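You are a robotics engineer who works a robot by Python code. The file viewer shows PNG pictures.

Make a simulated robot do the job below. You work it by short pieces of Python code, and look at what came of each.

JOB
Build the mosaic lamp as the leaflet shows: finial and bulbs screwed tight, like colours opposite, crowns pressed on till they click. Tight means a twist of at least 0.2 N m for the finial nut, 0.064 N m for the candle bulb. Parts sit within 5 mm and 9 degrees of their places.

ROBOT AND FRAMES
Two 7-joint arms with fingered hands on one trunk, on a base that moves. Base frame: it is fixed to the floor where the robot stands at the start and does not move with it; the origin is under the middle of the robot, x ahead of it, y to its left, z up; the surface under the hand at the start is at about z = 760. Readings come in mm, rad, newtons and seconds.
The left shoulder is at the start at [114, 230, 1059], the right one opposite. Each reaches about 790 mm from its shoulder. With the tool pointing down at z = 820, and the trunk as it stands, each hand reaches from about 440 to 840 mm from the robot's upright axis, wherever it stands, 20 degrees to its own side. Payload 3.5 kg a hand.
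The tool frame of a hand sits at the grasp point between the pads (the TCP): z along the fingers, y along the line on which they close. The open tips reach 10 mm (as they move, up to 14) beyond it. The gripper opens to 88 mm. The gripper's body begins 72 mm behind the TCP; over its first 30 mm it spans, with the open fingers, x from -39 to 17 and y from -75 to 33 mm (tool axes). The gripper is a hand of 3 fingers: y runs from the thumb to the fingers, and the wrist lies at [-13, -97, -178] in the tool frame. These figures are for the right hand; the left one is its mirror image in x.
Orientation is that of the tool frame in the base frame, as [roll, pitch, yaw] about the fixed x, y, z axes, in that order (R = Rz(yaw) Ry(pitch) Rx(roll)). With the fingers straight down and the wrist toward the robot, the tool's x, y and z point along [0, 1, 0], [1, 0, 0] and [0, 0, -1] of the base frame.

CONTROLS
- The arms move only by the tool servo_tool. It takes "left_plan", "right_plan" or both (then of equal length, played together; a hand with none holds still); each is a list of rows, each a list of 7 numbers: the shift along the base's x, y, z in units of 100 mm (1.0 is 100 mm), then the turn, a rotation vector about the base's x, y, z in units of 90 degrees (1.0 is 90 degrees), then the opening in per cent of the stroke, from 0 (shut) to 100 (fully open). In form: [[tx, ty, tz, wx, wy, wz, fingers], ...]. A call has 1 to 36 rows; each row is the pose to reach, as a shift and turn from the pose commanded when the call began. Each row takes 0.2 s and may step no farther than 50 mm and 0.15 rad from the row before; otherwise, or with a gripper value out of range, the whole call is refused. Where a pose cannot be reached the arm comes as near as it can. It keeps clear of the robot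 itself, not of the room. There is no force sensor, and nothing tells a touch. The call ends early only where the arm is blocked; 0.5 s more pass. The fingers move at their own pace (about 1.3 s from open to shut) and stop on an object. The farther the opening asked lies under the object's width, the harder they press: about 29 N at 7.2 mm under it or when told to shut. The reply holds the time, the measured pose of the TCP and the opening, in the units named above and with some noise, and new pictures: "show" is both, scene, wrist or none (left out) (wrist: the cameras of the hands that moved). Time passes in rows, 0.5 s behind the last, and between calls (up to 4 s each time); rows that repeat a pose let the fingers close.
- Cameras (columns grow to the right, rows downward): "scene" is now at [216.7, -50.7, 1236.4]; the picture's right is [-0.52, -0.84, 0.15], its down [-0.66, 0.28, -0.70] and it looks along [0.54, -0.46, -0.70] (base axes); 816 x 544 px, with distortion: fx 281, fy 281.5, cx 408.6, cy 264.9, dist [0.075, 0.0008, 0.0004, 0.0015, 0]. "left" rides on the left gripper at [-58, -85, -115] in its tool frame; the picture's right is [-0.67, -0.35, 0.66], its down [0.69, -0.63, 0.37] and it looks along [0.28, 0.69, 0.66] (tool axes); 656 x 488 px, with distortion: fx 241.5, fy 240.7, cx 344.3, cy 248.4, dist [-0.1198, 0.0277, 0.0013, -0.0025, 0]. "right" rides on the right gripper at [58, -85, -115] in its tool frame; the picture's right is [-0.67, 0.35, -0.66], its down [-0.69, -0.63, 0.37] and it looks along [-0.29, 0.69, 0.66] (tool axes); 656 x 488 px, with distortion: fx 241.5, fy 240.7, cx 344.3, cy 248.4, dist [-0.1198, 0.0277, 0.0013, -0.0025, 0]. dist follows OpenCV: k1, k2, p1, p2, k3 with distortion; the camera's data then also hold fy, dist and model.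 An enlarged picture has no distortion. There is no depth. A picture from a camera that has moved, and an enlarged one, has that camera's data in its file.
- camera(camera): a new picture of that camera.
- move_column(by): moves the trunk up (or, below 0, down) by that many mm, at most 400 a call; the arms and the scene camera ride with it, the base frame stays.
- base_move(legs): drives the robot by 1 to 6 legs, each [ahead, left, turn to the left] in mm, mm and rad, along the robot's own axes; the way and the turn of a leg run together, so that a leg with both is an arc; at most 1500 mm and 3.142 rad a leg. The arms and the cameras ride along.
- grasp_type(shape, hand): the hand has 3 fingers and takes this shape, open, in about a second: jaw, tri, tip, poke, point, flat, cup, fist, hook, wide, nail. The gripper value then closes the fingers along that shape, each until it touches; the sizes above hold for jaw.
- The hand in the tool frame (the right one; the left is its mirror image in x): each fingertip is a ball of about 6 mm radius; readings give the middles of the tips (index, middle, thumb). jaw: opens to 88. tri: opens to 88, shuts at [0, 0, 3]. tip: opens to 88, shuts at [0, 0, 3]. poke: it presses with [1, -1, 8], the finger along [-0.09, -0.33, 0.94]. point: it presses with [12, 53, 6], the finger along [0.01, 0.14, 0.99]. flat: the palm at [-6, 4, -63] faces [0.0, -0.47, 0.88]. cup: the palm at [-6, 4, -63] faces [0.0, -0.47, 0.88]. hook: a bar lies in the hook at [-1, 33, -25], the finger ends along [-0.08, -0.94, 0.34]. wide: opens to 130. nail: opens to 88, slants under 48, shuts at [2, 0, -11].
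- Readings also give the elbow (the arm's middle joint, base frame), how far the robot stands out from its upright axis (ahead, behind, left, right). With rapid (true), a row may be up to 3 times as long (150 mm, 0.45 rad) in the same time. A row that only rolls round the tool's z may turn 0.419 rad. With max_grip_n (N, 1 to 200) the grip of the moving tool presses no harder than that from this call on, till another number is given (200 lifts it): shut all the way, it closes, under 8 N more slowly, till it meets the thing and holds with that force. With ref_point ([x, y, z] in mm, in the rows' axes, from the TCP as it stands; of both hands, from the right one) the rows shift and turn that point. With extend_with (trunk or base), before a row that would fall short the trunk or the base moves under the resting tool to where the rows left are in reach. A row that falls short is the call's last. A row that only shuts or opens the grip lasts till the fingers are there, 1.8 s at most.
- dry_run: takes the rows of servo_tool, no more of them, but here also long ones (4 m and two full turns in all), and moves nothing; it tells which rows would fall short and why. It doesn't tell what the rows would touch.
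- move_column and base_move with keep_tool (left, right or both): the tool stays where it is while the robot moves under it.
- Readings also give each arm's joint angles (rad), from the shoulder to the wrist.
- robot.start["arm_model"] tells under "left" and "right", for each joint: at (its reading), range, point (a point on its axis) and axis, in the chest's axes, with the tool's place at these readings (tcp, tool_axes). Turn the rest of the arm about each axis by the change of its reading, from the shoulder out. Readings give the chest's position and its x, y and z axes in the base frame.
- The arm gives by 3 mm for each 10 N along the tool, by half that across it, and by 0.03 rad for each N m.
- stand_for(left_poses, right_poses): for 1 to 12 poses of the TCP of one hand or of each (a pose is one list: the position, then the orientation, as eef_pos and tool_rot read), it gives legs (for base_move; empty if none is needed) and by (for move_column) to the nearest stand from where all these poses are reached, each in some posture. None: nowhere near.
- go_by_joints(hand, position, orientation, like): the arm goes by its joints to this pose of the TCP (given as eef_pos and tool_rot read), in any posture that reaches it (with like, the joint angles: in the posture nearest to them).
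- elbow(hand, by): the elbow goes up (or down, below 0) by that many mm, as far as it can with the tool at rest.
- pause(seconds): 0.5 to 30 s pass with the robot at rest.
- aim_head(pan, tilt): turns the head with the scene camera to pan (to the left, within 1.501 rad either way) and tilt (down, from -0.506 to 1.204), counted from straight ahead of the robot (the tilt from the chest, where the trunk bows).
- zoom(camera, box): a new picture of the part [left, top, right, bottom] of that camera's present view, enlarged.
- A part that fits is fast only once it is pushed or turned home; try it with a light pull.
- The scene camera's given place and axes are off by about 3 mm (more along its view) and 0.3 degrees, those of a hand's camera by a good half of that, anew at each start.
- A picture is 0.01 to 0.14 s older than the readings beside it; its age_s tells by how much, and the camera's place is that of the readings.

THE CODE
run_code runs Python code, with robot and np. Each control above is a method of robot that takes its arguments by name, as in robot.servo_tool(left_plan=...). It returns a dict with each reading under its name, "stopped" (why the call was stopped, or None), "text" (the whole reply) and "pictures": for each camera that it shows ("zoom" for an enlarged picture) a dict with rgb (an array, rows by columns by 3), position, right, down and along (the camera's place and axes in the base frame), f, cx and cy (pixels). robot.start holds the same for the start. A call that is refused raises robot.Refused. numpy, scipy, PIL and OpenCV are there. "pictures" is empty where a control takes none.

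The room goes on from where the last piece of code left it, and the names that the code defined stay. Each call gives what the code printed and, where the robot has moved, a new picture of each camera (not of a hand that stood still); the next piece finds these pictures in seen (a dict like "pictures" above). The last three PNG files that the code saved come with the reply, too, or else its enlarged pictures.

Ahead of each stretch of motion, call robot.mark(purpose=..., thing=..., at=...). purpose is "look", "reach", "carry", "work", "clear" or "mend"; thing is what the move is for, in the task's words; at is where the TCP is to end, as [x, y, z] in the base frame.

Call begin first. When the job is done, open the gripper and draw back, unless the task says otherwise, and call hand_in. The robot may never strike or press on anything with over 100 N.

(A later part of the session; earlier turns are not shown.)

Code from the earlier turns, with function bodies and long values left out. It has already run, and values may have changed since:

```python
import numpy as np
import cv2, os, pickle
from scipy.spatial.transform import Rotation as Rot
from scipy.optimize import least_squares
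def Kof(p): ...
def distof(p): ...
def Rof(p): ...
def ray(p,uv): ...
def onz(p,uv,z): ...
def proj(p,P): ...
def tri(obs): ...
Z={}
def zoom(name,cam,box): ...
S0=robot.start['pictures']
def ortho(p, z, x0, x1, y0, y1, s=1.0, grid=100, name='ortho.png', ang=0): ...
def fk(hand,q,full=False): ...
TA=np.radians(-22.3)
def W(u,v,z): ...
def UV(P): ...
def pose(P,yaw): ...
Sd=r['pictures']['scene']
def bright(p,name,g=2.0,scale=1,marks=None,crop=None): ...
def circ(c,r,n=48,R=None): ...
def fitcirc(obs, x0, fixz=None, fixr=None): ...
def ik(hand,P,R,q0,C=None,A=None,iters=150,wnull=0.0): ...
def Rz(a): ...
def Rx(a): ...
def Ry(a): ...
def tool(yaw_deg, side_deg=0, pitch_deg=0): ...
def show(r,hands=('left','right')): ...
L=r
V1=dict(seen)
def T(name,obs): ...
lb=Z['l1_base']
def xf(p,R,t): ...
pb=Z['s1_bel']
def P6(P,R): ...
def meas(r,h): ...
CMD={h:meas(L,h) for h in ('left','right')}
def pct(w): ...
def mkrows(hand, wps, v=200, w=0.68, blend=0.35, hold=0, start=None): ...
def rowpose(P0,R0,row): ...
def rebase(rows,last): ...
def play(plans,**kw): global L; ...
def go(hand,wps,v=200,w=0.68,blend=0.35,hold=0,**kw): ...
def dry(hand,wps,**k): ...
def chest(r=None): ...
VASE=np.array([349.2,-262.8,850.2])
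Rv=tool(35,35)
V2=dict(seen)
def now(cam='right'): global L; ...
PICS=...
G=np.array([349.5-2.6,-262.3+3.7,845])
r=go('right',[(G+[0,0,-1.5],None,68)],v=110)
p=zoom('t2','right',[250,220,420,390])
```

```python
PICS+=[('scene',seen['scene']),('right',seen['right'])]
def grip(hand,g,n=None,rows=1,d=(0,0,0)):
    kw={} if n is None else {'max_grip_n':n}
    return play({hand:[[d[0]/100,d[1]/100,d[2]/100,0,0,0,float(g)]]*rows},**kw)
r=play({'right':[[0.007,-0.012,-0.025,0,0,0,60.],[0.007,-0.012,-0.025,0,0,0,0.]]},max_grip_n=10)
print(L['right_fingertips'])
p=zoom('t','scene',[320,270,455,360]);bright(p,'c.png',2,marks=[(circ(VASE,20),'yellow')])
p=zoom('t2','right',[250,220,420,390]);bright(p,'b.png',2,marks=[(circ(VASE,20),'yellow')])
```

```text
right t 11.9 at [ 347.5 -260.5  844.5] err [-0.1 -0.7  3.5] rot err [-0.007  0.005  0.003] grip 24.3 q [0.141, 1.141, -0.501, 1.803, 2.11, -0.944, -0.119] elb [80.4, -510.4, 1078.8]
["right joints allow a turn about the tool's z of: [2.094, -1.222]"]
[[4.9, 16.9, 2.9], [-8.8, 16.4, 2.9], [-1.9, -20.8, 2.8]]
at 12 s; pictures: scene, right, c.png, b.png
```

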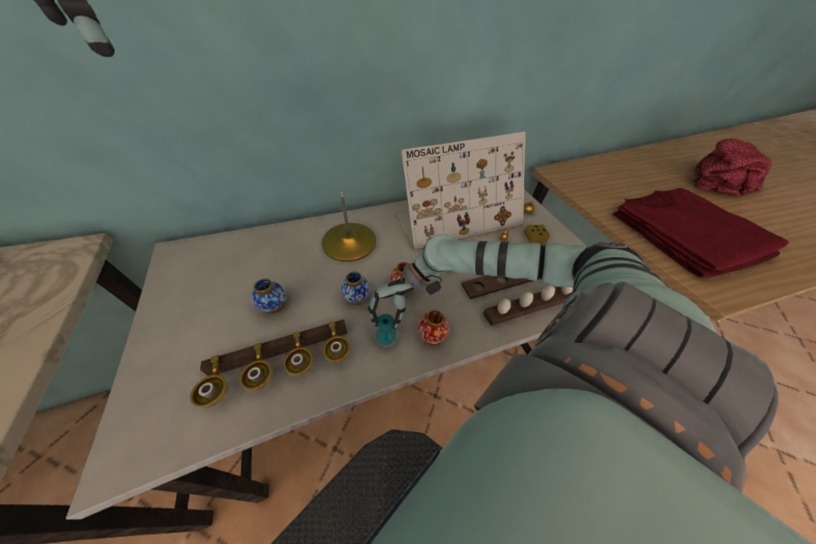

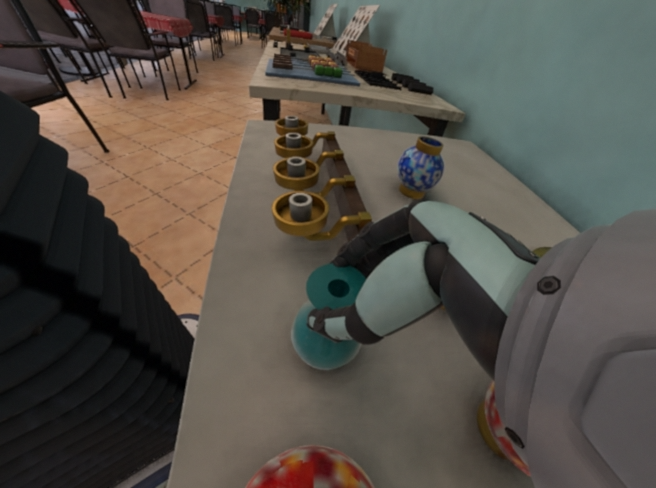

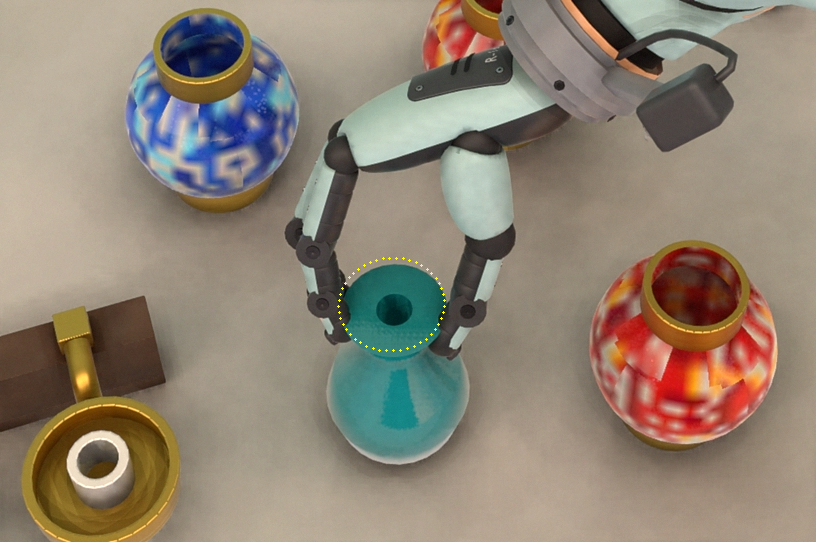

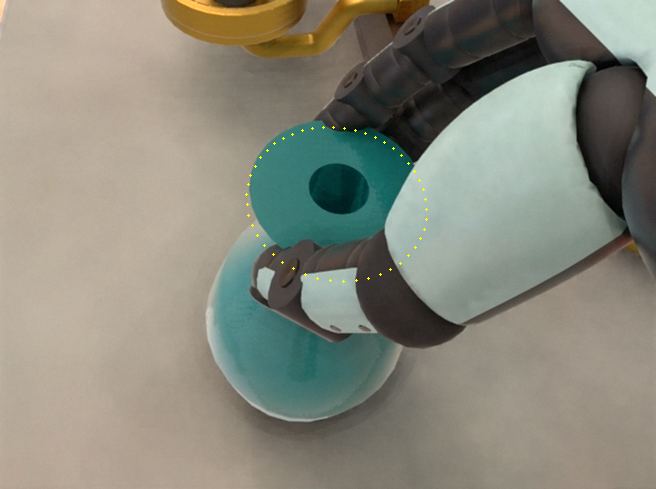

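```python
PICS+=[('scene',seen['scene']),('right',seen['right'])]
Gv=meas(L,'right');Zv0=dict(Z)
print([onz(pb,uv,960).round() for uv in [(50,542),(388,211),(489,156),(607,169),(672,221)]])
print([onz(Sd,uv,790).round() for uv in [(257,438),(256,400),(272,358),(300,337),(405,293),(437,293),(466,312),(482,337)]])
print([onz(lb,uv,250).round() for uv in [(270,480),(265,402),(293,366),(515,286),(575,286),(650,318)]])
p=seen['right']
print('edge',[UV(onz(p,uv,760)).round() for uv in [(247,123),(215,260),(190,375),(170,485)]])
def standchest(u,v,phi,dz=0):
    th=np.radians(phi)+TA;o=W(u,v,0)
    f=dz/-170.
    c=np.array([-6+f*64,-2,1217-f*178]);pit=0.073+f*0.215
    return o+Rz(th)@c,Rz(th)@Ry(pit)
def yawT(d): return d+np.degrees(TA)
def bestik(P,R,C,A,seeds=None):
    best=None
    for q0 in (seeds or [[0.5,0.9,-0.3,1.3,1.5,-1.2,0.5],[1.0,1.2,-0.8,1.0,2.0,-1.4,0.],[-0.3,1.2,0.3,1.5,1.0,-1.2,1.5]]):
        q,e=ik('right',P,R,q0,C,A,60)
        if best is None or e<best[1]-0.5: best=(q,e)
        if e<0.5:break
    return best
targets={'lamp':(794,-103,950),'lampHi':(794,-103,1060),'back':(885,-111,985),'left':(802,-13,985),'hub':(627,-726,775),'cap':(423,-783,765),'fin':(655,-616,770),'b1':(390,-450,810),'b4':(390,-690,810),'arm1':(410,260,815),'arm4':(410,5,815),'red2':(390,-220,850),'blue1':(616,136,850),'cr4':(754,-781,775)}
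for stand in [(85,-150,45,0),(85,-150,45,-60),(88,-190,55,-60)]:
    C,A=standchest(*stand);print(stand,'shoulder',UV(C+A@np.array([40,-232,30])).round())
    for k,t in targets.items():
        ok=[y for y in range(-150,151,15) if bestik(W(*t),tool(yawT(y)),C,A)[1]<1]
        print('  ',k,ok)
```

```text
[array([169.,  51., 960.]), array([169., -81., 960.]), array([ 158., -121.,  960.]), array([ 124., -152.,  960.]), array([  95., -158.,  960.])]
[array([116., 155., 790.]), array([157., 146., 790.]), array([198., 116., 790.]), array([210.,  77., 790.]), array([214., -78., 790.]), array([ 197., -122.,  790.]), array([ 156., -152.,  790.]), array([ 116., -159.,  790.])]
[array([123., 150., 250.]), array([159., 115., 250.]), array([170.,  79., 250.]), array([167., -91., 250.]), array([ 157., -121.,  250.]), array([ 133., -142.,  250.])]
edge [array([318., 423., 760.]), array([317.,  -0., 760.]), array([ 313., -120.,  760.]), array([ 313., -186.,  760.])]
(85, -150, 45, 0) shoulder [ 276. -290. 1244.]
   lamp [-90, -75, -60, -45, -30, -15, 0, 15, 30, 45, 60, 75, 90, 105, 120]
   lampHi [-105, -90, -75, -60, -45, -30, -15, 0, 15, 30, 45, 60, 75, 90, 105, 120]
   back [-45, -30, -15, 0, 15, 30, 45, 60]
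   left [-60, -45, -30, -15, 0, 15, 30, 45, 60, 75, 90, 105]
   hub [-120, -105, -90, -75, -60, -45, -30, -15, 0]
   cap [-150, -135, -120, -105, -90, -75, -60, -45, -30, -15, 0, 15]
   fin [-150, -135, -120, -105, -90, -75, -60, -45, -30, -15, 0, 15, 30, 45]
   b1 [-150, -135, -120, -105, -90, -75, -60, -45, -30, -15, 0, 15, 30, 45, 60, 75, 90, 105, 120, 135, 150]
   b4 [-150, -135, -120, -105, -90, -75, -60, -45, -30, -15, 0, 15, 30, 45, 60, 75, 90, 105, 120, 135, 150]
   arm1 [0, 15, 30, 45, 60, 75, 90, 105, 120, 135]
   arm4 [-150, -135, -120, -45, -30, -15, 0, 15, 30, 45, 60, 75, 90, 105, 120, 135, 150]
   red2 [-150, -135, -120, -75, -60, -45, 105, 120, 135, 150]
   blue1 [-45, -30, -15, 0, 15, 30, 45, 60, 75, 90, 105, 120, 135]
   cr4 []
(85, -150, 45, -60) shoulder [ 293. -273. 1178.]
   lamp [-120, -105, -90, -75, -60, -45, -30, -15, 0, 15, 30, 45, 60, 75, 90, 105, 120, 135]
   lampHi [-75, -60, -45, -30, -15, 0, 15, 30, 45, 60, 75, 90, 105, 120, 135]
   back [-60, -45, -30, -15, 0, 15, 30, 45, 60, 75]
   left [-75, -60, -45, -30, -15, 0, 15, 30, 45, 60, 75, 90, 105, 120]
   hub [-135, -120, -105, -90, -75, -60, -45, -30, -15, 0, 15]
   cap [-150, -135, -120, -105, -90, -75, -60, -45, -30, -15, 0, 15]
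   fin [-150, -135, -120, -105, -90, -75, -60, -45, -30, -15, 0, 15, 30, 45, 60, 75]
   b1 [-150, -135, 0, 15, 30, 45, 60, 75, 90, 105, 120, 135, 150]
   b4 [-150, -135, -120, -105, -90, -75, -60, -45, -30, -15, 0, 15, 30, 45, 60, 75, 90, 105, 120, 135, 150]
   arm1 [-30, -15, 0, 15, 30, 45, 60, 75, 90, 105, 120, 135, 150]
   arm4 [-150, -135, -120, -30, -15, 0, 15, 30, 45, 60, 75, 90, 105, 120, 135, 150]
   red2 [-150, 150]
   blue1 [-75, -60, -45, -30, -15, 0, 15, 30, 45, 60, 75, 90, 105, 120, 135, 150]
   cr4 []
(88, -190, 55, -60) shoulder [ 314. -275. 1178.]
   lamp [-120, -105, -90, -75, -60, -45, -30, -15, 0, 15, 30, 45, 60, 75, 90, 105, 120, 135, 150]
   lampHi [-60, -45, -30, -15, 0, 15, 30, 45, 60, 75, 90, 105, 120]
   back [-75, -60, -45, -30, -15, 0, 15, 30, 45, 60, 75, 90]
   left [-90, -75, -60, -45, -30, -15, 0, 15, 30, 45, 60, 75, 90, 105, 120, 135]
   hub [-150, -135, -120, -105, -90, -75, -60, -45, -30, -15, 0, 15, 30]
   cap [-150, -135, -120, -105, -90, -75, -60, -45, -30, -15, 0, 15, 30]
   fin [-150, -135, -120, -105, -90, -75, -60, -45, -30, -15, 0, 15, 30, 45, 60, 75, 90]
   b1 [-150, 0, 15, 30, 45, 60, 75, 90, 105, 120, 135, 150]
   b4 [-150, -135, -120, -105, -90, -75, -60, -45, -30, -15, 0, 15, 30, 45, 60, 75, 90, 105, 120, 135, 150]
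   arm1 [-30, -15, 0, 15, 30, 45, 60, 75, 90, 105, 120, 135, 150]
   arm4 [-150, -135, -120, -30, -15, 0, 15, 30, 45, 60, 75, 90, 105, 120, 135, 150]
   red2 []
   blue1 [-75, -60, -45, -30, -15, 0, 15, 30, 45, 60, 75, 90, 105, 120, 135, 150]
   cr4 []
at 12 s; pictures: none, as the robot has not moved
```

```python
ROD=np.array([696.3,-396.8,957.])
robot.mark(purpose='carry',thing='vase',at=[696,-397,882])
P=CMD['right'][0]
wp=[(P+[0,0,60],None,None,120),([400,-330,1070],tool(0,35),None)]
dry('right',wp)
r=go('right',wp)
print(L['right_fingertips'])
p=zoom('t2','right',[250,220,420,390]);bright(p,'b.png',2)
```

```text
10 rows: every row is in reach
right fingertips at the last pose, as now bent (base frame): [[417.0, -324.0, 1073.0], [416.0, -335.0, 1065.0], [379.0, -329.0, 1071.0]]
right t 14.9 at [ 400.  -329.8 1072.5] err [0.  0.2 2.5] rot err [-0.004  0.005  0.005] grip 24.7 q [-0.532, 1.777, 0.422, 2.094, 2.14, -0.572, 0.597] elb [39.0, -532.3, 1281.7]
["right joints allow a turn about the tool's z of: [2.094, -1.396]"]
[[4.9, 14.7, 1.8], [-9.3, 13.6, 2.2], [-0.1, -18.8, 1.9]]
at 15 s; pictures: scene, right, b.png
```

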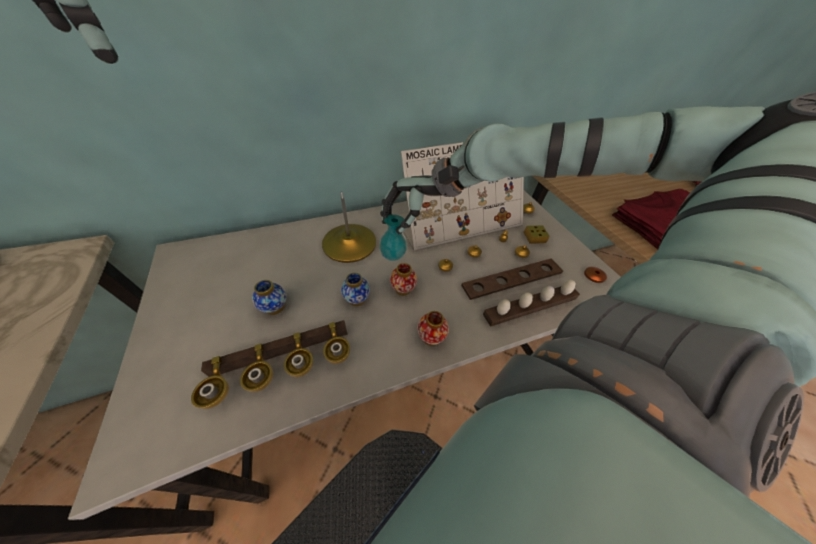

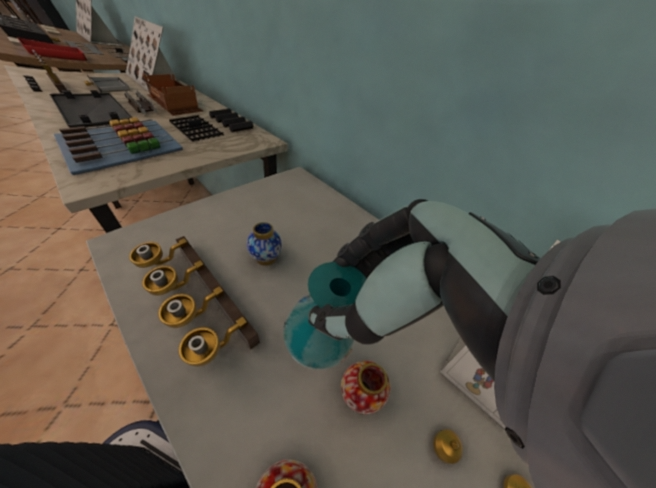

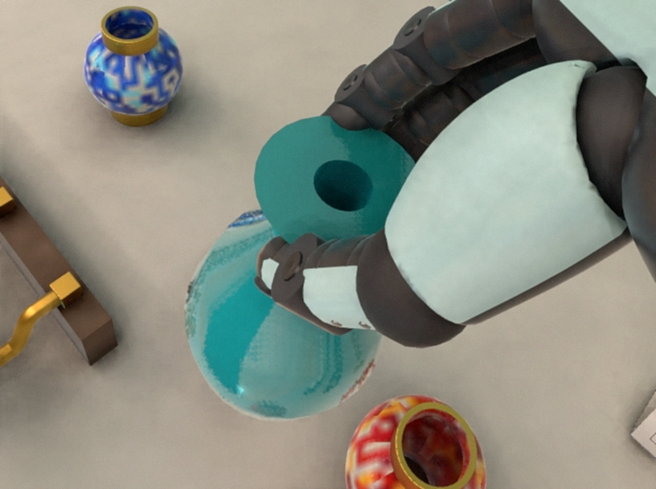

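```python
PICS+=[('scene',seen['scene']),('right',seen['right'])]
def arc(u,v,phi):
    x,y,h=L['robot x, y, heading'];th=np.radians(phi)+TA-h
    d=Rz(-h)@(W(u,v,0)-np.array([x,y,0]))
    if abs(th)>1e-3: d=(th/2)/np.sin(th/2)*Rz(-th/2)@d
    return [float(d[0]),float(d[1]),float(th)]
def drive(u,v,phi,**kw):
    global L
    old=L;leg=arc(u,v,phi);print('leg',np.round(leg,3))
    r=robot.base_move(legs=[leg],**kw);L=r
    for h in CMD:
        P0,R0=meas(old,h);P1,R1=meas(r,h);dR=R1@R0.T
        CMD[h]=(P1+dR@(CMD[h][0]-P0),dR@CMD[h][1])
    x,y,hh=r['robot x, y, heading'];print('stand',UV([x,y,0]).round(1),np.degrees(hh-TA).round(1),r['stopped'],r['time']);return r
r=drive(85,-150,48)
show(r)
PICS+=[('scene',r['pictures']['scene'])]
r=robot.aim_head(pan=-0.85,tilt=0.65);L=r
```

```text
leg [ -16.207 -174.147    0.448]
stand [  79.9 -140.5    0. ] 46.2 stopped in leg 1: the robot was blocked (the scanner: something stands in the base's way); the commanded pose is now the measured one 21.1
STOPPED stopped in leg 1: the robot was blocked (the scanner: something stands in the base's way); the commanded pose is now the measured one
left [503.0, -30.8, 1346.7] [-3.138, -0.002, 1.988] grip 87.6 q [2.313, 0.442, -1.365, 1.077, 2.229, -1.915, 1.758] elb [199.3, 123.9, 1437.0]
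right [518.0, -296.0, 1072.3] [-3.136, -0.606, 1.99] grip 24.4 q [-0.532, 1.778, 0.422, 2.093, 2.142, -0.572, 0.595] elb [273.1, -632.8, 1284.1]
t 21.1 chest [12.5, -163.3, 1219.7] [0.9114, 0.4053, -0.0709] rob [20.6, -160.3, 0.417] travel [-295.0, 159.0]
at 22 s; pictures: scene, right, left
```

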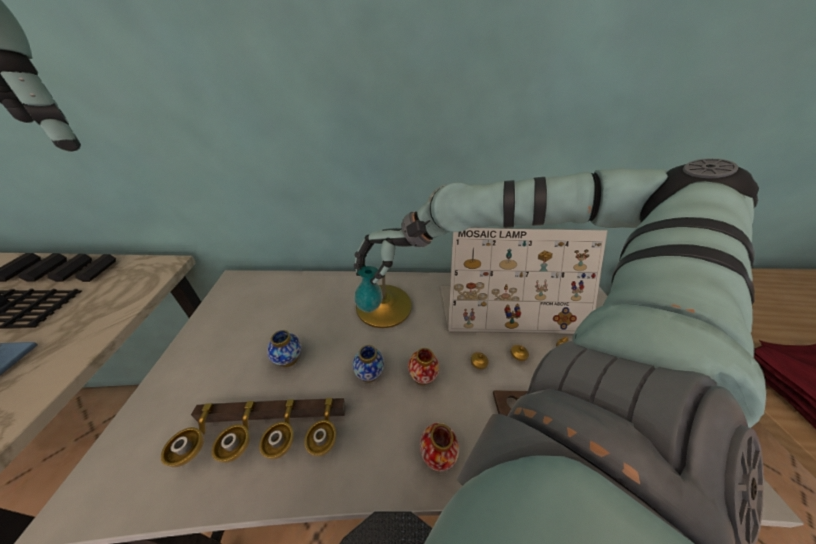

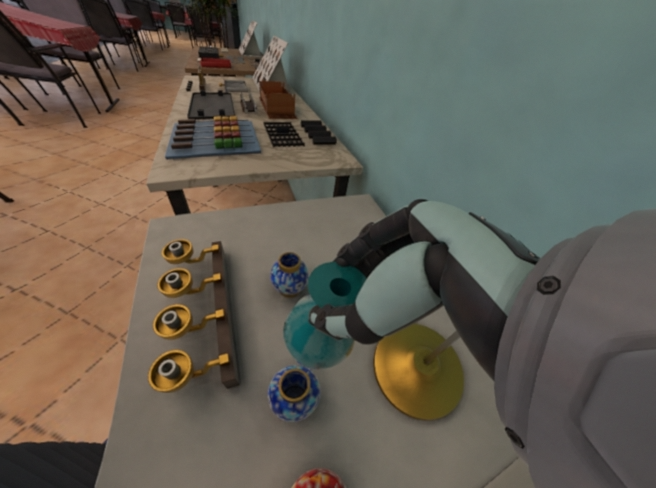

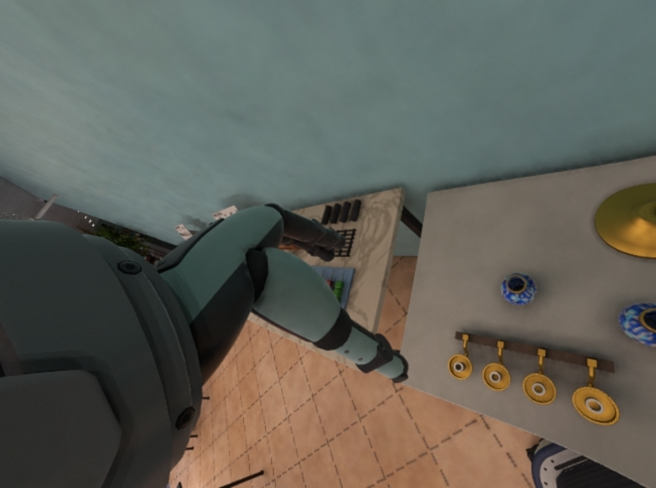

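```python
for h in CMD: CMD[h]=meas(L,h)
V3=dict(seen)
PICS+=[(k,seen[k]) for k in ('scene','right','left')]
sift=cv2.SIFT_create(nfeatures=3000,contrastThreshold=0.012)
FE={}
def feats(p):
    k=id(p)
    if k not in FE:
        g=cv2.cvtColor(p['rgb'],cv2.COLOR_RGB2GRAY)
        g=np.clip(g.astype(float)*128/g.mean(),0,255).astype(np.uint8)
        kp,de=sift.detectAndCompute(g,None)
        uv=np.array([x.pt for x in kp])-0.25
        sz=np.array([x.size for x in kp])
        n=cv2.undistortPointsIter(uv.reshape(-1,1,2),Kof(p),distof(p),None,None,(3,50,1e-8)).reshape(-1,2)
        de=np.sqrt(de/de.sum(1,keepdims=True))
        FE[k]=(uv,n,de.astype(np.float32),sz,p)
    return FE[k]
def match(pa,pb_):
    ua,na,da,sa,_=feats(pa);ub,nb,db,sb,_=feats(pb_)
    Da=np.c_[na,np.ones(len(na))]@Rof(pa);Db=np.c_[nb,np.ones(len(nb))]@Rof(pb_)
    Da/=np.linalg.norm(Da,axis=1)[:,None];Db/=np.linalg.norm(Db,axis=1)[:,None]
    b=np.array(pb_['position'])-np.array(pa['position'])
    if np.linalg.norm(b)<25: return []
    S=da@db.T
    j=S.argmax(1);i2=S.argmax(0);Ss=np.sort(S,1)
    out=[]
    for i in range(len(ua)):
        if i2[j[i]]!=i: continue
        d1=np.sqrt(max(2-2*Ss[i,-1],0));d2=np.sqrt(max(2-2*Ss[i,-2],1e-9))
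        if d1>0.8*d2 or sa[i]>9 or sb[j[i]]>9: continue
        A_=np.c_[Da[i],-Db[j[i]]];t,_,_,_=np.linalg.lstsq(A_,b,rcond=None)
        if t.min()<120 or t.max()>4000: continue
        e=np.linalg.norm(A_@t-b)
        if e<4+0.012*t.mean(): out.append((i,j[i]))
    return out
import itertools,time
t0=time.time();MT={}
def update_matches():
    for a,b in itertools.combinations(range(len(PICS)),2):
        if (a,b) not in MT: MT[(a,b)]=match(PICS[a][1],PICS[b][1])
update_matches()
print(len(PICS),time.time()-t0)
M=np.zeros((len(PICS),)*2,int)
for (a,b),m in MT.items(): M[a,b]=len(m)
np.set_printoptions(linewidth=200,suppress=True)
print([c[0] for c,_ in PICS]);print(M)
```

```text
19 15.98956561088562
['s', 'r', 'l', 's', 's', 'r', 'l', 's', 'r', 's', 'r', 's', 'r', 's', 'r', 's', 's', 'r', 'l']
[[  0  26   8 111 182  83   7 187   5 203   8 203   5 157   8 153 132   5   4]
 [  0   0   0  10  46 157   0  10  51  27  38  28  41  34  25  62  63   4   1]
 [  0   0   0   3   5  15 188   6  12   9   8   6   7  10  67  11  12  24  55]
 [  0   0   0   0  76   2   2  68   9  68   4  70   2  58   1  37  14   1   1]
 [  0   0   0   0   0  94   8   0   4   0   5   0  10   0   8 163 130   6   6]
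 [  0   0   0   0   0   0  13  90  42 107  20 107  16  75  86 142 151  40   6]
 [  0   0   0   0   0   0   0   3  19   8   7   4   5   3  56  12   6  24  77]
 [  0   0   0   0   0   0   0   0   4   0   6   0   7   0   5 149 142   7   5]
 [  0   0   0   0   0   0   0   0   0   5 279   5 285   2  74  16  16  95  85]
 [  0   0   0   0   0   0   0   0   0   0   6   0   8   0   5 175 157   3   5]
 [  0   0   0   0   0   0   0   0   0   0   0   2   0   5  20  11  10  88  75]
 [  0   0   0   0   0   0   0   0   0   0   0   0   7   0   2 180 160   4   2]
 [  0   0   0   0   0   0   0   0   0   0   0   0   0   3  36  10  11  83  68]
 [  0   0   0   0   0   0   0   0   0   0   0   0   0   0   6 144 116   6   4]
 [  0   0   0   0   0   0   0   0   0   0   0   0   0   0   0  21  17 113  27]
 [  0   0   0   0   0   0   0   0   0   0   0   0   0   0   0   0   0   8  34]
 [  0   0   0   0   0   0   0   0   0   0   0   0   0   0   0   0   0   9  20]
 [  0   0   0   0   0   0   0   0   0   0   0   0   0   0   0   0   0   0  88]
 [  0   0   0   0   0   0   0   0   0   0   0   0   0   0   0   0   0   0   0]]
at 22 s; pictures: none, as the robot has not moved
```

```python
CAMS=['scene','right','left']
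def build_tracks():
    par={}
    def find(x):
        while par.setdefault(x,x)!=x:
            par[x]=par[par[x]];x=par[x]
        return x
    for (a,b),m in MT.items():
        if len(m)<8: continue
        for i,j in m: par[find((a,i))]=find((b,j))
    tr={}
    for x in list(par): tr.setdefault(find(x),[]).append(x)
    return [t for t in tr.values() if len(t)>=2 and len(set(a for a,_ in t))==len(t)]
def BA(extra=(),x0=None,verbose=True):
    tr=build_tracks();NP=len(PICS)
    pi=np.array([a for t in tr for a,i in t]);ti=np.array([k for k,t in enumerate(tr) for _ in t])
    n=np.array([feats(PICS[a][1])[1][i] for t in tr for a,i in t])
    d=np.c_[n,np.ones(len(n))];wgt=np.linalg.norm(d,axis=1);d/=wgt[:,None]
    R0=np.array([Rot.from_matrix(Rof(p).T).as_matrix() for _,p in PICS]);O0=np.array([p['position'] for _,p in PICS],float)
    ci=np.array([CAMS.index(c) for c,_ in PICS]);NT=len(tr)
    sig=np.r_[[3,3,4,.005,.005,.005],[1.7,1.7,2.2,.003,.003,.003]*2,[.3,.3,.3,.001,.001,.001]*NP]
    keep=np.ones(len(pi));dep=np.full(len(pi),800.)
    def res(xn,ret=False):
        x=xn*sig;c=x[:18].reshape(3,6)[ci]+x[18:].reshape(NP,6)
        O=O0+np.einsum('nij,nj->ni',R0,c[:,:3]);R=R0@Rot.from_rotvec(c[:,3:]).as_matrix()
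        D=np.einsum('nij,nj->ni',R[pi],d);o=O[pi]
        Mx=(np.eye(3)-D[:,:,None]*D[:,None,:])*((keep+1e-6)/dep**2*1e6)[:,None,None]
        A=np.stack([np.bincount(ti,Mx[:,i,j],NT) for i in range(3) for j in range(3)],1).reshape(NT,3,3)+1e-9*np.eye(3)
        mo=np.einsum('nij,nj->ni',Mx,o);b=np.stack([np.bincount(ti,mo[:,i],NT) for i in range(3)],1)
        X=np.linalg.solve(A,b[:,:,None])[:,:,0]
        v=X[ti]-o;dist=np.linalg.norm(v,axis=1)
        e=np.cross(v/dist[:,None],D)*260/0.3
        if ret: return np.linalg.norm(e,axis=1),dist,X
        return np.r_[(e*np.sqrt(keep)[:,None]).ravel(),xn]
    x=np.zeros(len(sig))
    for it,th in enumerate((8,5,3,2,2,2)):
        e,dist,X=res(x,True);dep=np.clip(dist,100,1e4)
        e,dist,X=res(x,True)
        mx=np.zeros(NT);np.maximum.at(mx,ti,e)
        keep=1/(1+(mx[ti]/th)**2)**2
        r0=res(x);J=np.stack([(res(x+1e-3*np.eye(len(x))[k])-r0)/1e-3 for k in range(len(x))],1)
        H=J.T@J;x=x-np.linalg.solve(H,J.T@r0)
    e,dist,X=res(x,True);sd=np.sqrt(np.diag(np.linalg.inv(H)))*sig
    c=(x*sig)[:18].reshape(3,6)
    if verbose:
        print('tracks',NT,'median px',np.median(e)*0.3)
        for k in range(3): print(CAMS[k],c[k,:3].round(2),(c[k,3:]*1000).round(2),'sd',sd[6*k:6*k+3].round(2),(sd[6*k+3:6*k+6]*1000).round(2))
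        print('per-picture rms (sigmas)',np.sqrt((x[18:].reshape(NP,6)**2).mean(1)).round(1))
    return {CAMS[k]:c[k] for k in range(3)},(x*sig)[18:].reshape(NP,6)
t0=time.time();CAL,PP=BA();print(time.time()-t0)
```

```text
tracks 2243 median px 0.15081032010242118
scene [1.74 0.93 1.6 ] [2.67 0.76 5.71] sd [0.49 0.51 0.48] [0.82 0.88 0.8 ]
right [ 0.7   2.44 -2.17] [-0.87 -0.03 -1.36] sd [0.44 0.52 0.42] [0.85 0.95 0.79]
left [ 0.06 -0.45 -2.1 ] [-0.61  1.4   0.32] sd [0.7  0.58 0.62] [1.04 1.06 0.99]
per-picture rms (sigmas) [0.2 0.7 1.2 0.5 0.4 0.6 0.6 0.1 0.8 0.2 1.2 0.2 0.7 0.2 1.  0.5 0.3 0.4 0.8]
4.757325649261475
at 22 s; pictures: none, as the robot has not moved
```

```python
from scipy.ndimage import map_coordinates, gaussian_filter
def cal(p,cam=None):
    cam=cam or p.get('cam')
    q=dict(p.get('raw',p));raw=dict(q);c=CAL[cam];R=Rot.from_matrix(Rof(q).T).as_matrix()
    q['position']=np.array(q['position'])+R@c[:3];R=R@Rot.from_rotvec(c[3:]).as_matrix()
    q['right'],q['down'],q['along']=R[:,0],R[:,1],R[:,2];q['raw']=raw;q['cam']=cam
    return q
for k in list(Z):
    if 'raw' not in Z[k]:
        c='right' if k[0]=='r' or k=='t2' else ('left' if k[0]=='l' and k!='leaf1' else 'scene')
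        Z[k]=cal(Z[k],c)
SZ={'scene':(816,544),'right':(656,488),'left':(656,488)}
def zoomat(name,cam,P,rad,n=1):
    # enlarge round a 3D point, half-size rad mm
    p=cal(robot.camera(camera=cam)['pictures'][cam],cam)
    P=np.array(P,float);pts=[P+rad*np.array(p[a])*s for a in ('right','down') for s in (-1,1)]
    uv=proj(p,pts);c=proj(p,P)[0];w,h=SZ[cam]
    hh=max((uv[:,1].max()-uv[:,1].min())/2,h/12);hw=max((uv[:,0].max()-uv[:,0].min())/2,hh*w/h);hh=hw*h/w
    hw=min(hw,w/2-1);hh=min(hh,h/2-1)
    c=np.clip(c,[hw,hh],[w-hw,h-hh])
    r=robot.zoom(camera=cam,box=[int(round(x)) for x in (c[0]-hw,c[1]-hh,c[0]+hw,c[1]+hh)])
    q=cal(r['pictures']['zoom'],cam);Z[name]=q;return q
def _img(p):
    if '_g' not in p:
        a=np.log(p['rgb'].astype(np.float32)+12);p['_g']=[gaussian_filter(a[:,:,k],0.9) for k in range(3)]
    return p['_g']
def edgefit(model,x0,pics,ranges=(10,6,4,3),prior=None,thr=0.012,verbose=True):
    # model(x,p)-> (P[n,3], Tn[n,3] tangents)
    x=np.array(x0,float);xs=x.copy()
    for rg in ranges:
        obs=[]
        for p in pics:
            P,Tn=model(x,p)
            if len(P)==0: obs.append(None);continue
            uv=proj(p,P);t=proj(p,P+0.05*Tn)-uv;t/=np.linalg.norm(t,axis=1)[:,None]+1e-12;nn=np.c_[-t[:,1],t[:,0]]
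            s=np.arange(-rg-1,rg+1.01,0.25);G=_img(p);H,Wd=G[0].shape
            g=0
            for k in range(3):
                v=0
                for o in (-1.5,0,1.5):
                    pp=uv[:,None,:]+s[None,:,None]*nn[:,None,:]+o*t[:,None,:]
                    v=v+map_coordinates(G[k],[pp[...,1],pp[...,0]],order=1,mode='nearest')/3
                g=g+((v[:,4:]-v[:,:-4]))**2
            g=np.sqrt(g/3);s2=s[2:-2];j=(g*np.exp(-0.5*(s2/(1.2*rg))**2)).argmax(1)
            ok=(j>0)&(j<len(s2)-1)&(g[np.arange(len(j)),j]>thr)&(uv[:,0]>3)&(uv[:,0]<Wd-4)&(uv[:,1]>3)&(uv[:,1]<H-4)
            obs.append((uv+s2[j][:,None]*nn,nn,ok))
        def f(y):
            out=[]
            for p,o in zip(pics,obs):
                if o is None: continue
                P,_=model(y,p)
                if len(P)!=len(o[0]): raise ValueError('model size changed')
                out.append((((proj(p,P)-o[0])*o[1]).sum(1))[o[2]])
            if prior is not None: out.append((y-xs)/np.array(prior))
            return np.concatenate(out)
        s_=least_squares(f,x,loss='cauchy',f_scale=max(0.7,rg/5),x_scale='jac',diff_step=None);x=s_.x
    if verbose: print('fit',x.round(2),'inl',int((np.abs(s_.fun)<1).sum()),'/',len(s_.fun),'med',np.median(np.abs(s_.fun)).round(2))
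    return x
def cP(c,r,R=np.eye(3),n=60,a0=0,a1=2*np.pi):
    t=np.linspace(a0,a1,n,endpoint=False)
    return np.array(c)+r*np.c_[np.cos(t),np.sin(t),0*t]@R.T,np.c_[-np.sin(t),np.cos(t),0*t]@R.T
def lP(a,b,n=12,m=0.12):
    a=np.array(a,float);b=np.array(b,float);t=np.linspace(m,1-m,n)[:,None]
    return a+t*(b-a),np.tile((b-a)/np.linalg.norm(b-a),(n,1))
def cat(*Ls): return np.concatenate([l[0] for l in Ls]),np.concatenate([l[1] for l in Ls])
def tiltR(a,b): return Rot.from_rotvec(np.radians([a,b,0])).as_matrix()
def over(model,x,p,name,g=2.0,scale=1,crop=None): bright(p,name,g,scale,marks=[(model(x,p)[0],'yellow')],crop=crop)
def m_vtop(x,p):
    R=tiltR(x[3],x[4]);return cat(cP(x[:3],x[5],R),cP(x[:3],x[6],R,30))
x=edgefit(m_vtop,[349.3,-262.7,850.5,0,0,19.8,6.8],[Z['d_vase'],Z['r_vase'],Z['s_vase'],Z['s1_vase'],Z['s2_vase']],prior=[9,9,9,.01,.01,9,9])
VT=x
print('tip',tri([(Z['s_rod'],(426,59)),(Z['r_rodtop'],(423,117)),(Z['l_rodtop'],(307,62))]))
P,R=meas(L,'right')
a=zoomat('a','scene',P-[0,0,40],70);b=zoomat('b','right',P-[0,0,25],55)
x=edgefit(m_vtop,[*(P+[0,0,7]),0,0,VT[5],VT[6]],[a,b],ranges=(20,12,6,3),prior=[9,9,9,9,9,.01,.01])
over(m_vtop,x,a,'a.png');over(m_vtop,x,b,'b.png')
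```

```text
fit [ 346.57 -263.91  851.01   -0.     -0.     19.81    6.73] inl 372 / 414 med 0.28
tip (array([ 695.13814211, -398.91956851,  958.04888376]), [0.3690454315285322, 1.004053913219928, 0.7107739590589661])
fit [ 515.87 -297.33 1083.59   -1.99    9.     19.81    6.73] inl 64 / 118 med 0.91
at 22 s; pictures: a.png, b.png
```

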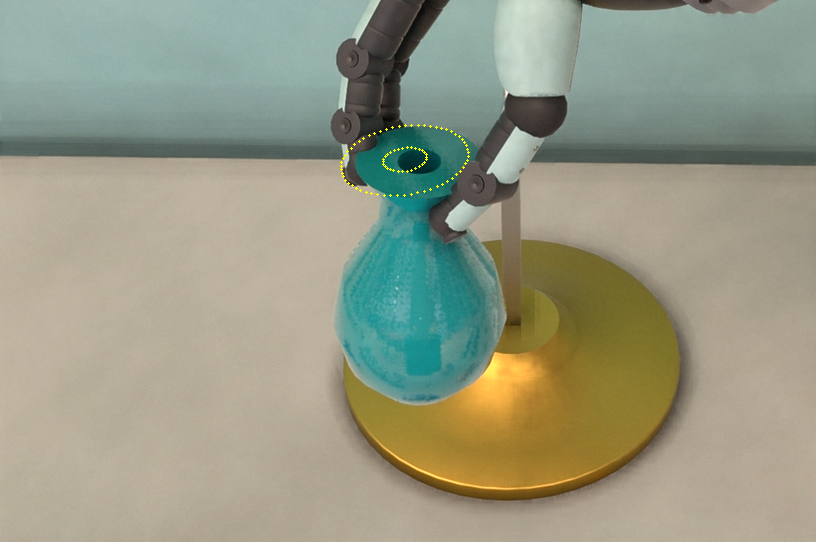

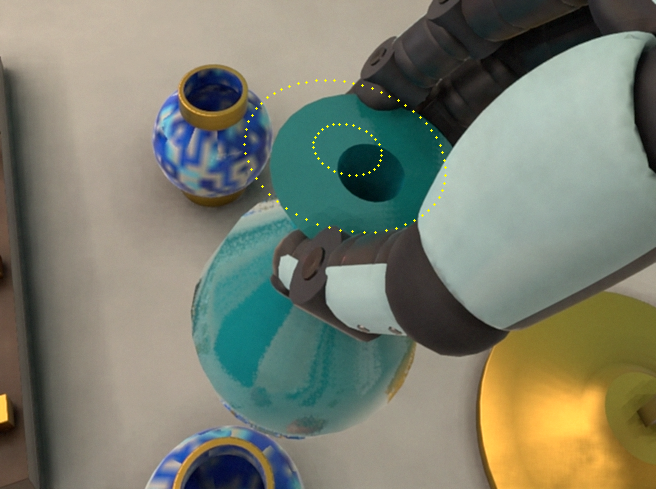

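```python
def fproj(p,P):
    c=(P-np.array(p['position']))@Rof(p).T;return c[:,:2]/c[:,2:]
_th=np.linspace(0,2*np.pi,120,endpoint=False)
def revolve(prof,c,R):
    prof=np.array(prof,float)
    P=np.stack([prof[:,1:2]*np.cos(_th),prof[:,1:2]*np.sin(_th),prof[:,0:1]+0*_th],2).reshape(-1,3)
    return np.array(c)+P@R.T
def hullP(P,p,angs):
    n=fproj(p,P);d=np.c_[np.cos(angs),np.sin(angs)];j=(n@d.T).argmax(0)
    return P[j],-d[:,1:2]*np.array(p['right'])+d[:,0:1]*np.array(p['down'])
def axang(p,c,R):
    n=fproj(p,np.array([c,np.array(c)-10*R[:,2]]));d=n[1]-n[0];return np.arctan2(d[1],d[0])
VZ=np.array([-91,-80,-68,-56,-44.])
def m_vase(x,p):
    R=tiltR(x[3],x[4]);a0=axang(p,x[:3],R)
    H=hullP(revolve(np.c_[VZ,x[5:10]],x[:3],R),p,a0+np.radians(np.arange(-105,106,4)))
    return cat(cP(x[:3],VT[5],R),cP(x[:3],VT[6],R,30),H)
X0,e=tri([(a,(419,162)),(b,(371,172))]);print(X0,e)
x1=edgefit(m_vase,[*VT[:3],0,0,16,24,28,27,23],[Z['d_vase'],Z['r_vase'],Z['s_vase'],Z['s1_vase'],Z['s2_vase']],ranges=(14,8,4,3),prior=[9,9,9,.01,.01,3,3,3,3,3])
x=edgefit(m_vase,[*X0,0,0,*x1[5:]],[a,b],ranges=(25,14,8,4,3),prior=[9,9,9,20,20,.5,.5,.5,.5,.5])
over(m_vase,x,a,'a.png');over(m_vase,x,b,'b.png');over(m_vase,x1,Z['r_vase'],'c.png')
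```

```text
[ 518.13050248 -302.36983141 1079.2079166 ] [0.15228807280473008, 0.15228807280491924]
fit [ 346.65 -263.98  850.87   -0.     -0.     16.     24.05   27.77   28.25   23.  ] inl 551 / 666 med 0.37
fit [ 517.96 -302.33 1079.71    3.87    4.85   14.87   24.35   27.69   27.2    23.  ] inl 226 / 274 med 0.27
at 22 s; pictures: a.png, b.png, c.png
```

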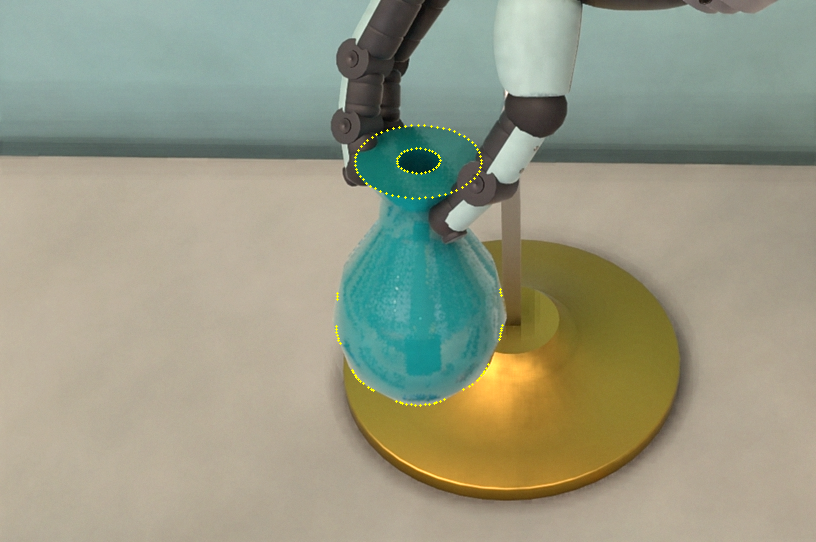

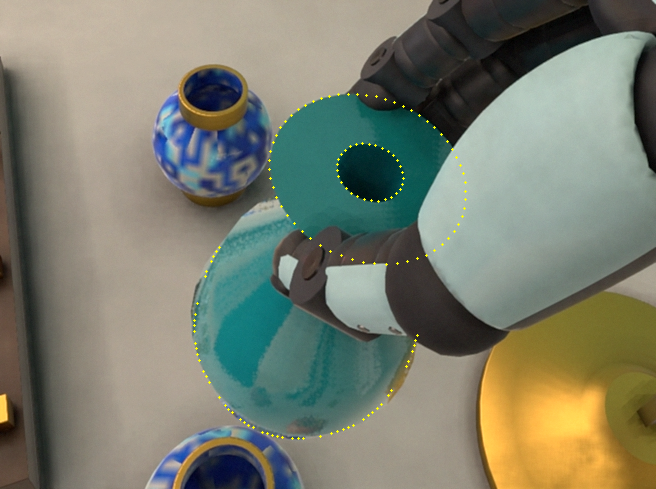

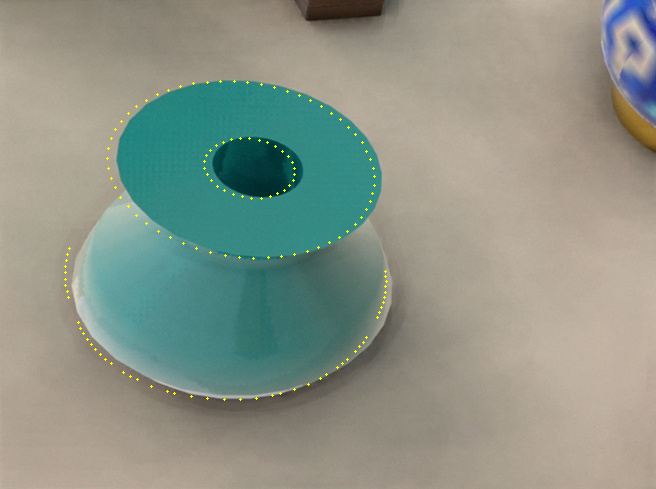

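```python
VP=x1[5:].copy();VP=(VP+x[5:])/2
def inhand(h,c,R):
    P,Rh=meas(L,h);return Rh.T@(np.array(c)-P),Rh.T@R
def handfor(ih,c,R):
    Rh=R@ih[1].T;return np.array(c)-Rh@ih[0],Rh
IH=inhand('right',x[:3],tiltR(x[3],x[4]));print(IH[0].round(1),IH[1][:,2].round(3))
ROD=np.array([695.2,-398.7,958.])
Pt,Rt=handfor(IH,ROD+[0,0,91+20],Rz(np.radians(-78)))
wp=[(Pt+[-30,15,8],Rt,None),(Pt-[0,0,2],Rt,None,100)]
dry('right',wp+[(Pt-[0,0,184],None,None)])
```

```text
[-0.5 -2.8 -9.3] [ 0.487  0.045 -0.872]
19 rows: every row is in reach
right fingertips at the last pose, as now bent (base frame): [[714.0, -407.0, 878.0], [704.0, -414.0, 872.0], [690.0, -383.0, 875.0]]
at 22 s; pictures: scene
```

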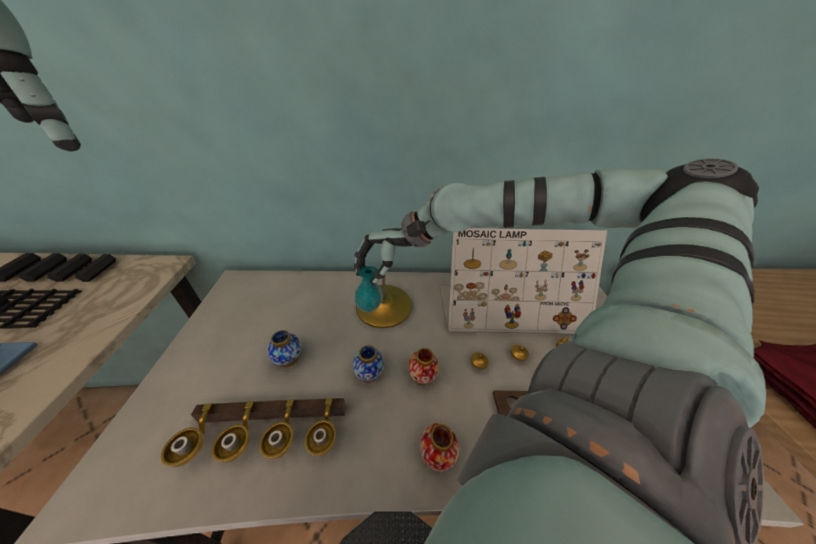

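```python
r=go('right',wp)
a=zoomat('a','scene',ROD+[0,0,35],100);b=zoomat('b','right',ROD+[0,0,70],70)
P,R=meas(L,'right');c=P+R@IH[0];ax=R@IH[1][:,2]
def tilts(ax): return [np.degrees(-ax[1]),np.degrees(ax[0])]
x=edgefit(m_vase,[*c,*tilts(ax),*VP],[a,b],ranges=(14,8,4,3),prior=[9,9,9,20,20,.3,.3,.3,.3,.3])
bright(a,'a.png',marks=[(m_vase(x,a)[0],'yellow'),([ROD],'red')]);over(m_vase,x,b,'b.png')
```

```text
right t 25.5 at [ 701.5 -399.6 1059.2] err [ 0.4 -1.3 -0. ] rot err [-0.006 -0.001  0.   ] grip 24.2 q [-0.897, 2.403, 0.501, 1.716, 1.29, -0.949, 2.819] elb [361.9, -505.1, 1371.8]
["right joints allow a turn about the tool's z of: [0.873, -1.047]"]
fit [ 694.51 -401.19 1066.93    1.89   -2.77    9.07   20.54   27.73   27.2    23.  ] inl 149 / 250 med 0.47
at 25 s; pictures: scene, right, a.png, b.png
```

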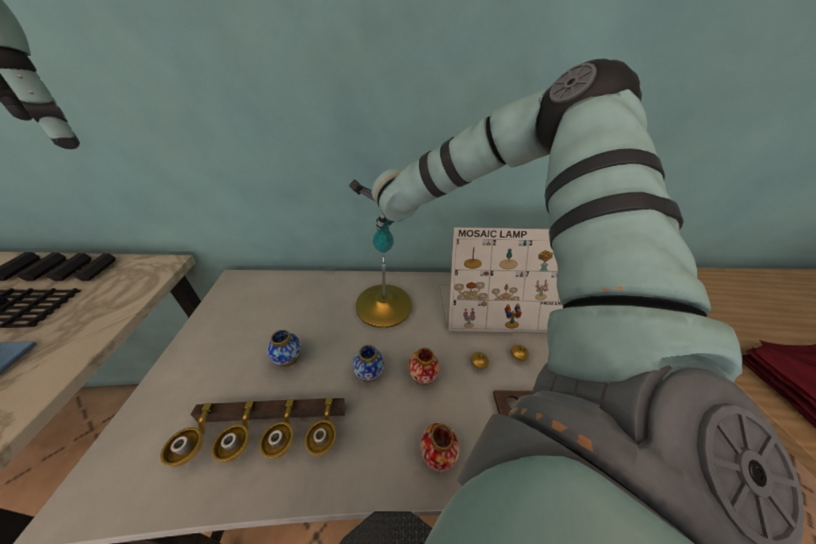

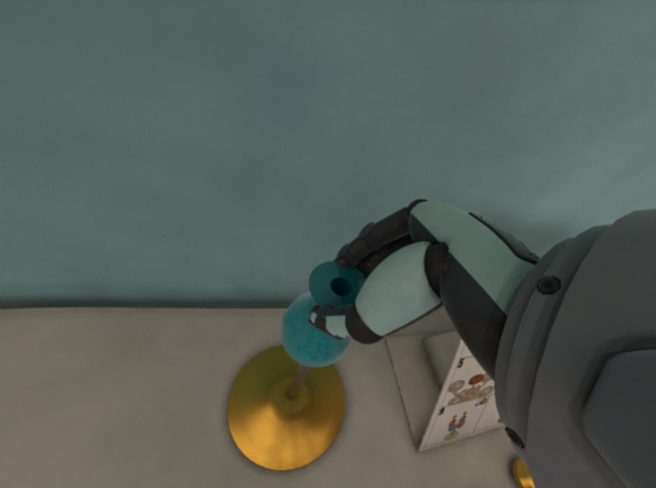

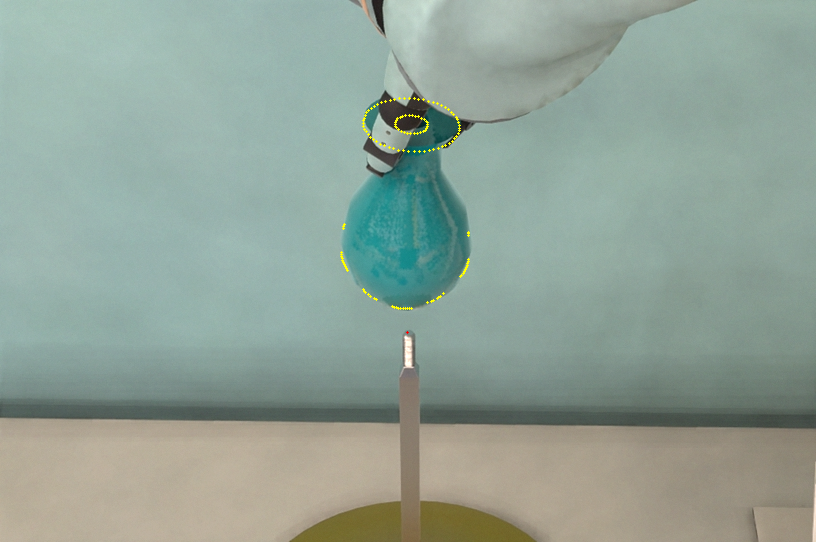

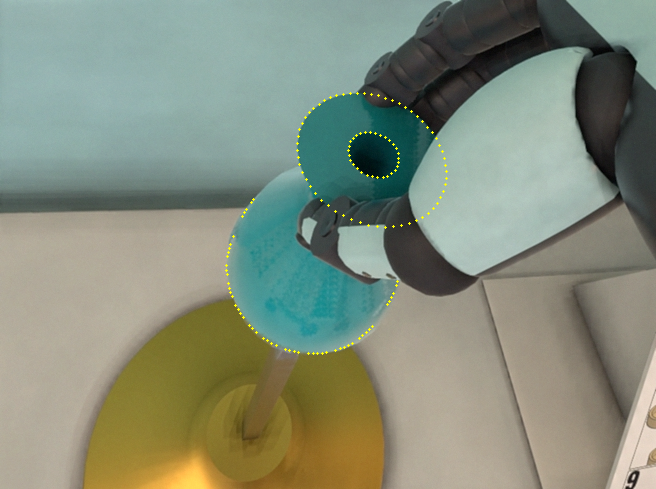

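```python
PICS+=[('scene',seen['scene']),('right',seen['right'])]
def edgefit(model,x0,pics,ranges=(10,6,4,3),prior=None,thr=0.012,verbose=True):
    x=np.array(x0,float);xs=x.copy();prior=np.full(len(x),1e3) if prior is None else np.array(prior,float)
    free=prior>0
    for rg in ranges:
        obs=[]
        for p in pics:
            P,Tn=model(x,p)
            uv=proj(p,P);t=proj(p,P+0.05*Tn)-uv;t/=np.linalg.norm(t,axis=1)[:,None]+1e-12;nn=np.c_[-t[:,1],t[:,0]]
            s=np.arange(-rg-1,rg+1.01,0.25);G=_img(p);H,Wd=G[0].shape;g=0
            for k in range(3):
                v=0
                for o in (-1.5,0,1.5):
                    pp=uv[:,None,:]+s[None,:,None]*nn[:,None,:]+o*t[:,None,:]
                    v=v+map_coordinates(G[k],[pp[...,1],pp[...,0]],order=1,mode='nearest')/3
                g=g+((v[:,4:]-v[:,:-4]))**2
            g=np.sqrt(g/3);s2=s[2:-2];j=(g*np.exp(-0.5*(s2/(1.2*rg))**2)).argmax(1)
            ok=(j>0)&(j<len(s2)-1)&(g[np.arange(len(j)),j]>thr)&(uv[:,0]>3)&(uv[:,0]<Wd-4)&(uv[:,1]>3)&(uv[:,1]<H-4)
            obs.append((uv+s2[j][:,None]*nn,nn,ok))
        def f(y): return np.concatenate([(((proj(p,model(y,p)[0])-o[0])*o[1]).sum(1))[o[2]] for p,o in zip(pics,obs)])
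        idx=np.where(free)[0];c=max(0.7,rg/4)
        for it in range(3):
            r0=f(x);J=np.stack([(f(x+0.02*np.eye(len(x))[k])-r0)/0.02 for k in idx],1)
            dx=np.zeros(len(idx))
            for k in range(8):
                w_=1/(1+((r0+J@dx)/(c*(3 if (k==0 and it==0) else 1)))**2)/4
                Hh=J.T@(w_[:,None]*J)+np.diag(1/prior[idx]**2)
                dx=-np.linalg.solve(Hh,J.T@(w_*r0)+(x-xs)[idx]/prior[idx]**2)
            x[idx]+=dx
    r0=f(x);sd=np.zeros(len(x));sd[idx]=np.sqrt(np.diag(np.linalg.inv(Hh)))
    if verbose: print('fit',x.round(2),'sd',sd[idx].round(2),'inl',int((np.abs(r0)<1).sum()),'/',len(r0),'med',np.median(np.abs(r0)).round(2))
    return x
VZ=np.array([-91,-84,-77,-70,-63,-56,-49,-42.])
def m_vase(x,p):
    R=tiltR(x[3],x[4]);a0=axang(p,x[:3],R)
    H=hullP(revolve(np.c_[VZ,x[5:]],x[:3],R),p,a0+np.radians(np.arange(-108,109,3)))
    return cat(cP(x[:3],VT[5],R),cP(x[:3],VT[6],R,30),H)
# each standing picture may be shifted a little: fit centre, then profile
Z['r2_vase']['grp']=1
stand=[Z['d_vase'],Z['s_vase'],Z['s1_vase'],Z['s2_vase'],Z['r2_vase']]
def m_all(y,p):
    k=[i for i,q in enumerate(stand+[a,b]) if q is p][0]
    if k<5: return m_vase(np.r_[y[8+2*k:10+2*k],851,0,0,y[:8]],p)
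    return m_vase(np.r_[y[18:23],y[:8]],p)
y=edgefit(m_all,[14,19,24,27.5,28,27.5,25,21]+[346.6,-263.9]*5+[*x[:3],0,0],stand+[a,b],ranges=(8,5,3,3),prior=[2]*8+[2]*10+[5,5,5,5,5])
VP=y[:8];x=np.r_[y[18:23],VP]
def m_base(x,p):
    return cat(cP([x[0],x[1],x[2]],x[3],n=90),cP([x[0],x[1],x[4]],x[5],n=40))
r2=zoomat('r_base','right',[695,-399,780],110);s2=zoomat('s_base','scene',[695,-399,850],120)
for pics in ([r2],[s2],[r2,s2,Z['s_rod'],Z['r_rod'],Z['l_rod']]):
    xb=edgefit(m_base,[695.2,-398.7,768,87,796.5,23.6],pics,ranges=(6,4,3),prior=[5,5,0,2,0,2] if len(pics)==1 else None)
over(m_vase,x,a,'a.png');over(m_vase,x,b,'b.png');over(m_base,xb,r2,'c.png')
```

```text
fit [  11.65   18.6    25.29   27.07   28.74   27.01   25.     21.    346.52 -264.02  346.7  -263.68  346.54 -263.84  346.54 -263.76  348.91 -264.27  693.26 -400.07 1069.31    1.3    -3.33] sd [0.57 0.55 0.08 0.26 0.05 0.33 2.   2.   0.07 0.07 0.11 0.12 0.1  0.1  0.13 0.12 0.07 0.08 0.21 0.17 0.29 0.16 0.17] inl 866 / 1046 med 0.26
fit [ 692.53 -397.96  768.     86.99  796.5    23.86] sd [0.14 0.14 0.12 0.16] inl 99 / 112 med 0.37
fit [ 695.13 -399.    768.     87.55  796.5    24.11] sd [0.2  0.16 0.14 0.26] inl 113 / 126 med 0.27
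fit [ 693.75 -398.42  769.76   87.4   797.01   23.78] sd [0.2  0.12 0.25 0.1  0.27 0.13] inl 363 / 603 med 0.76
at 25 s; pictures: a.png, b.png, c.png
```

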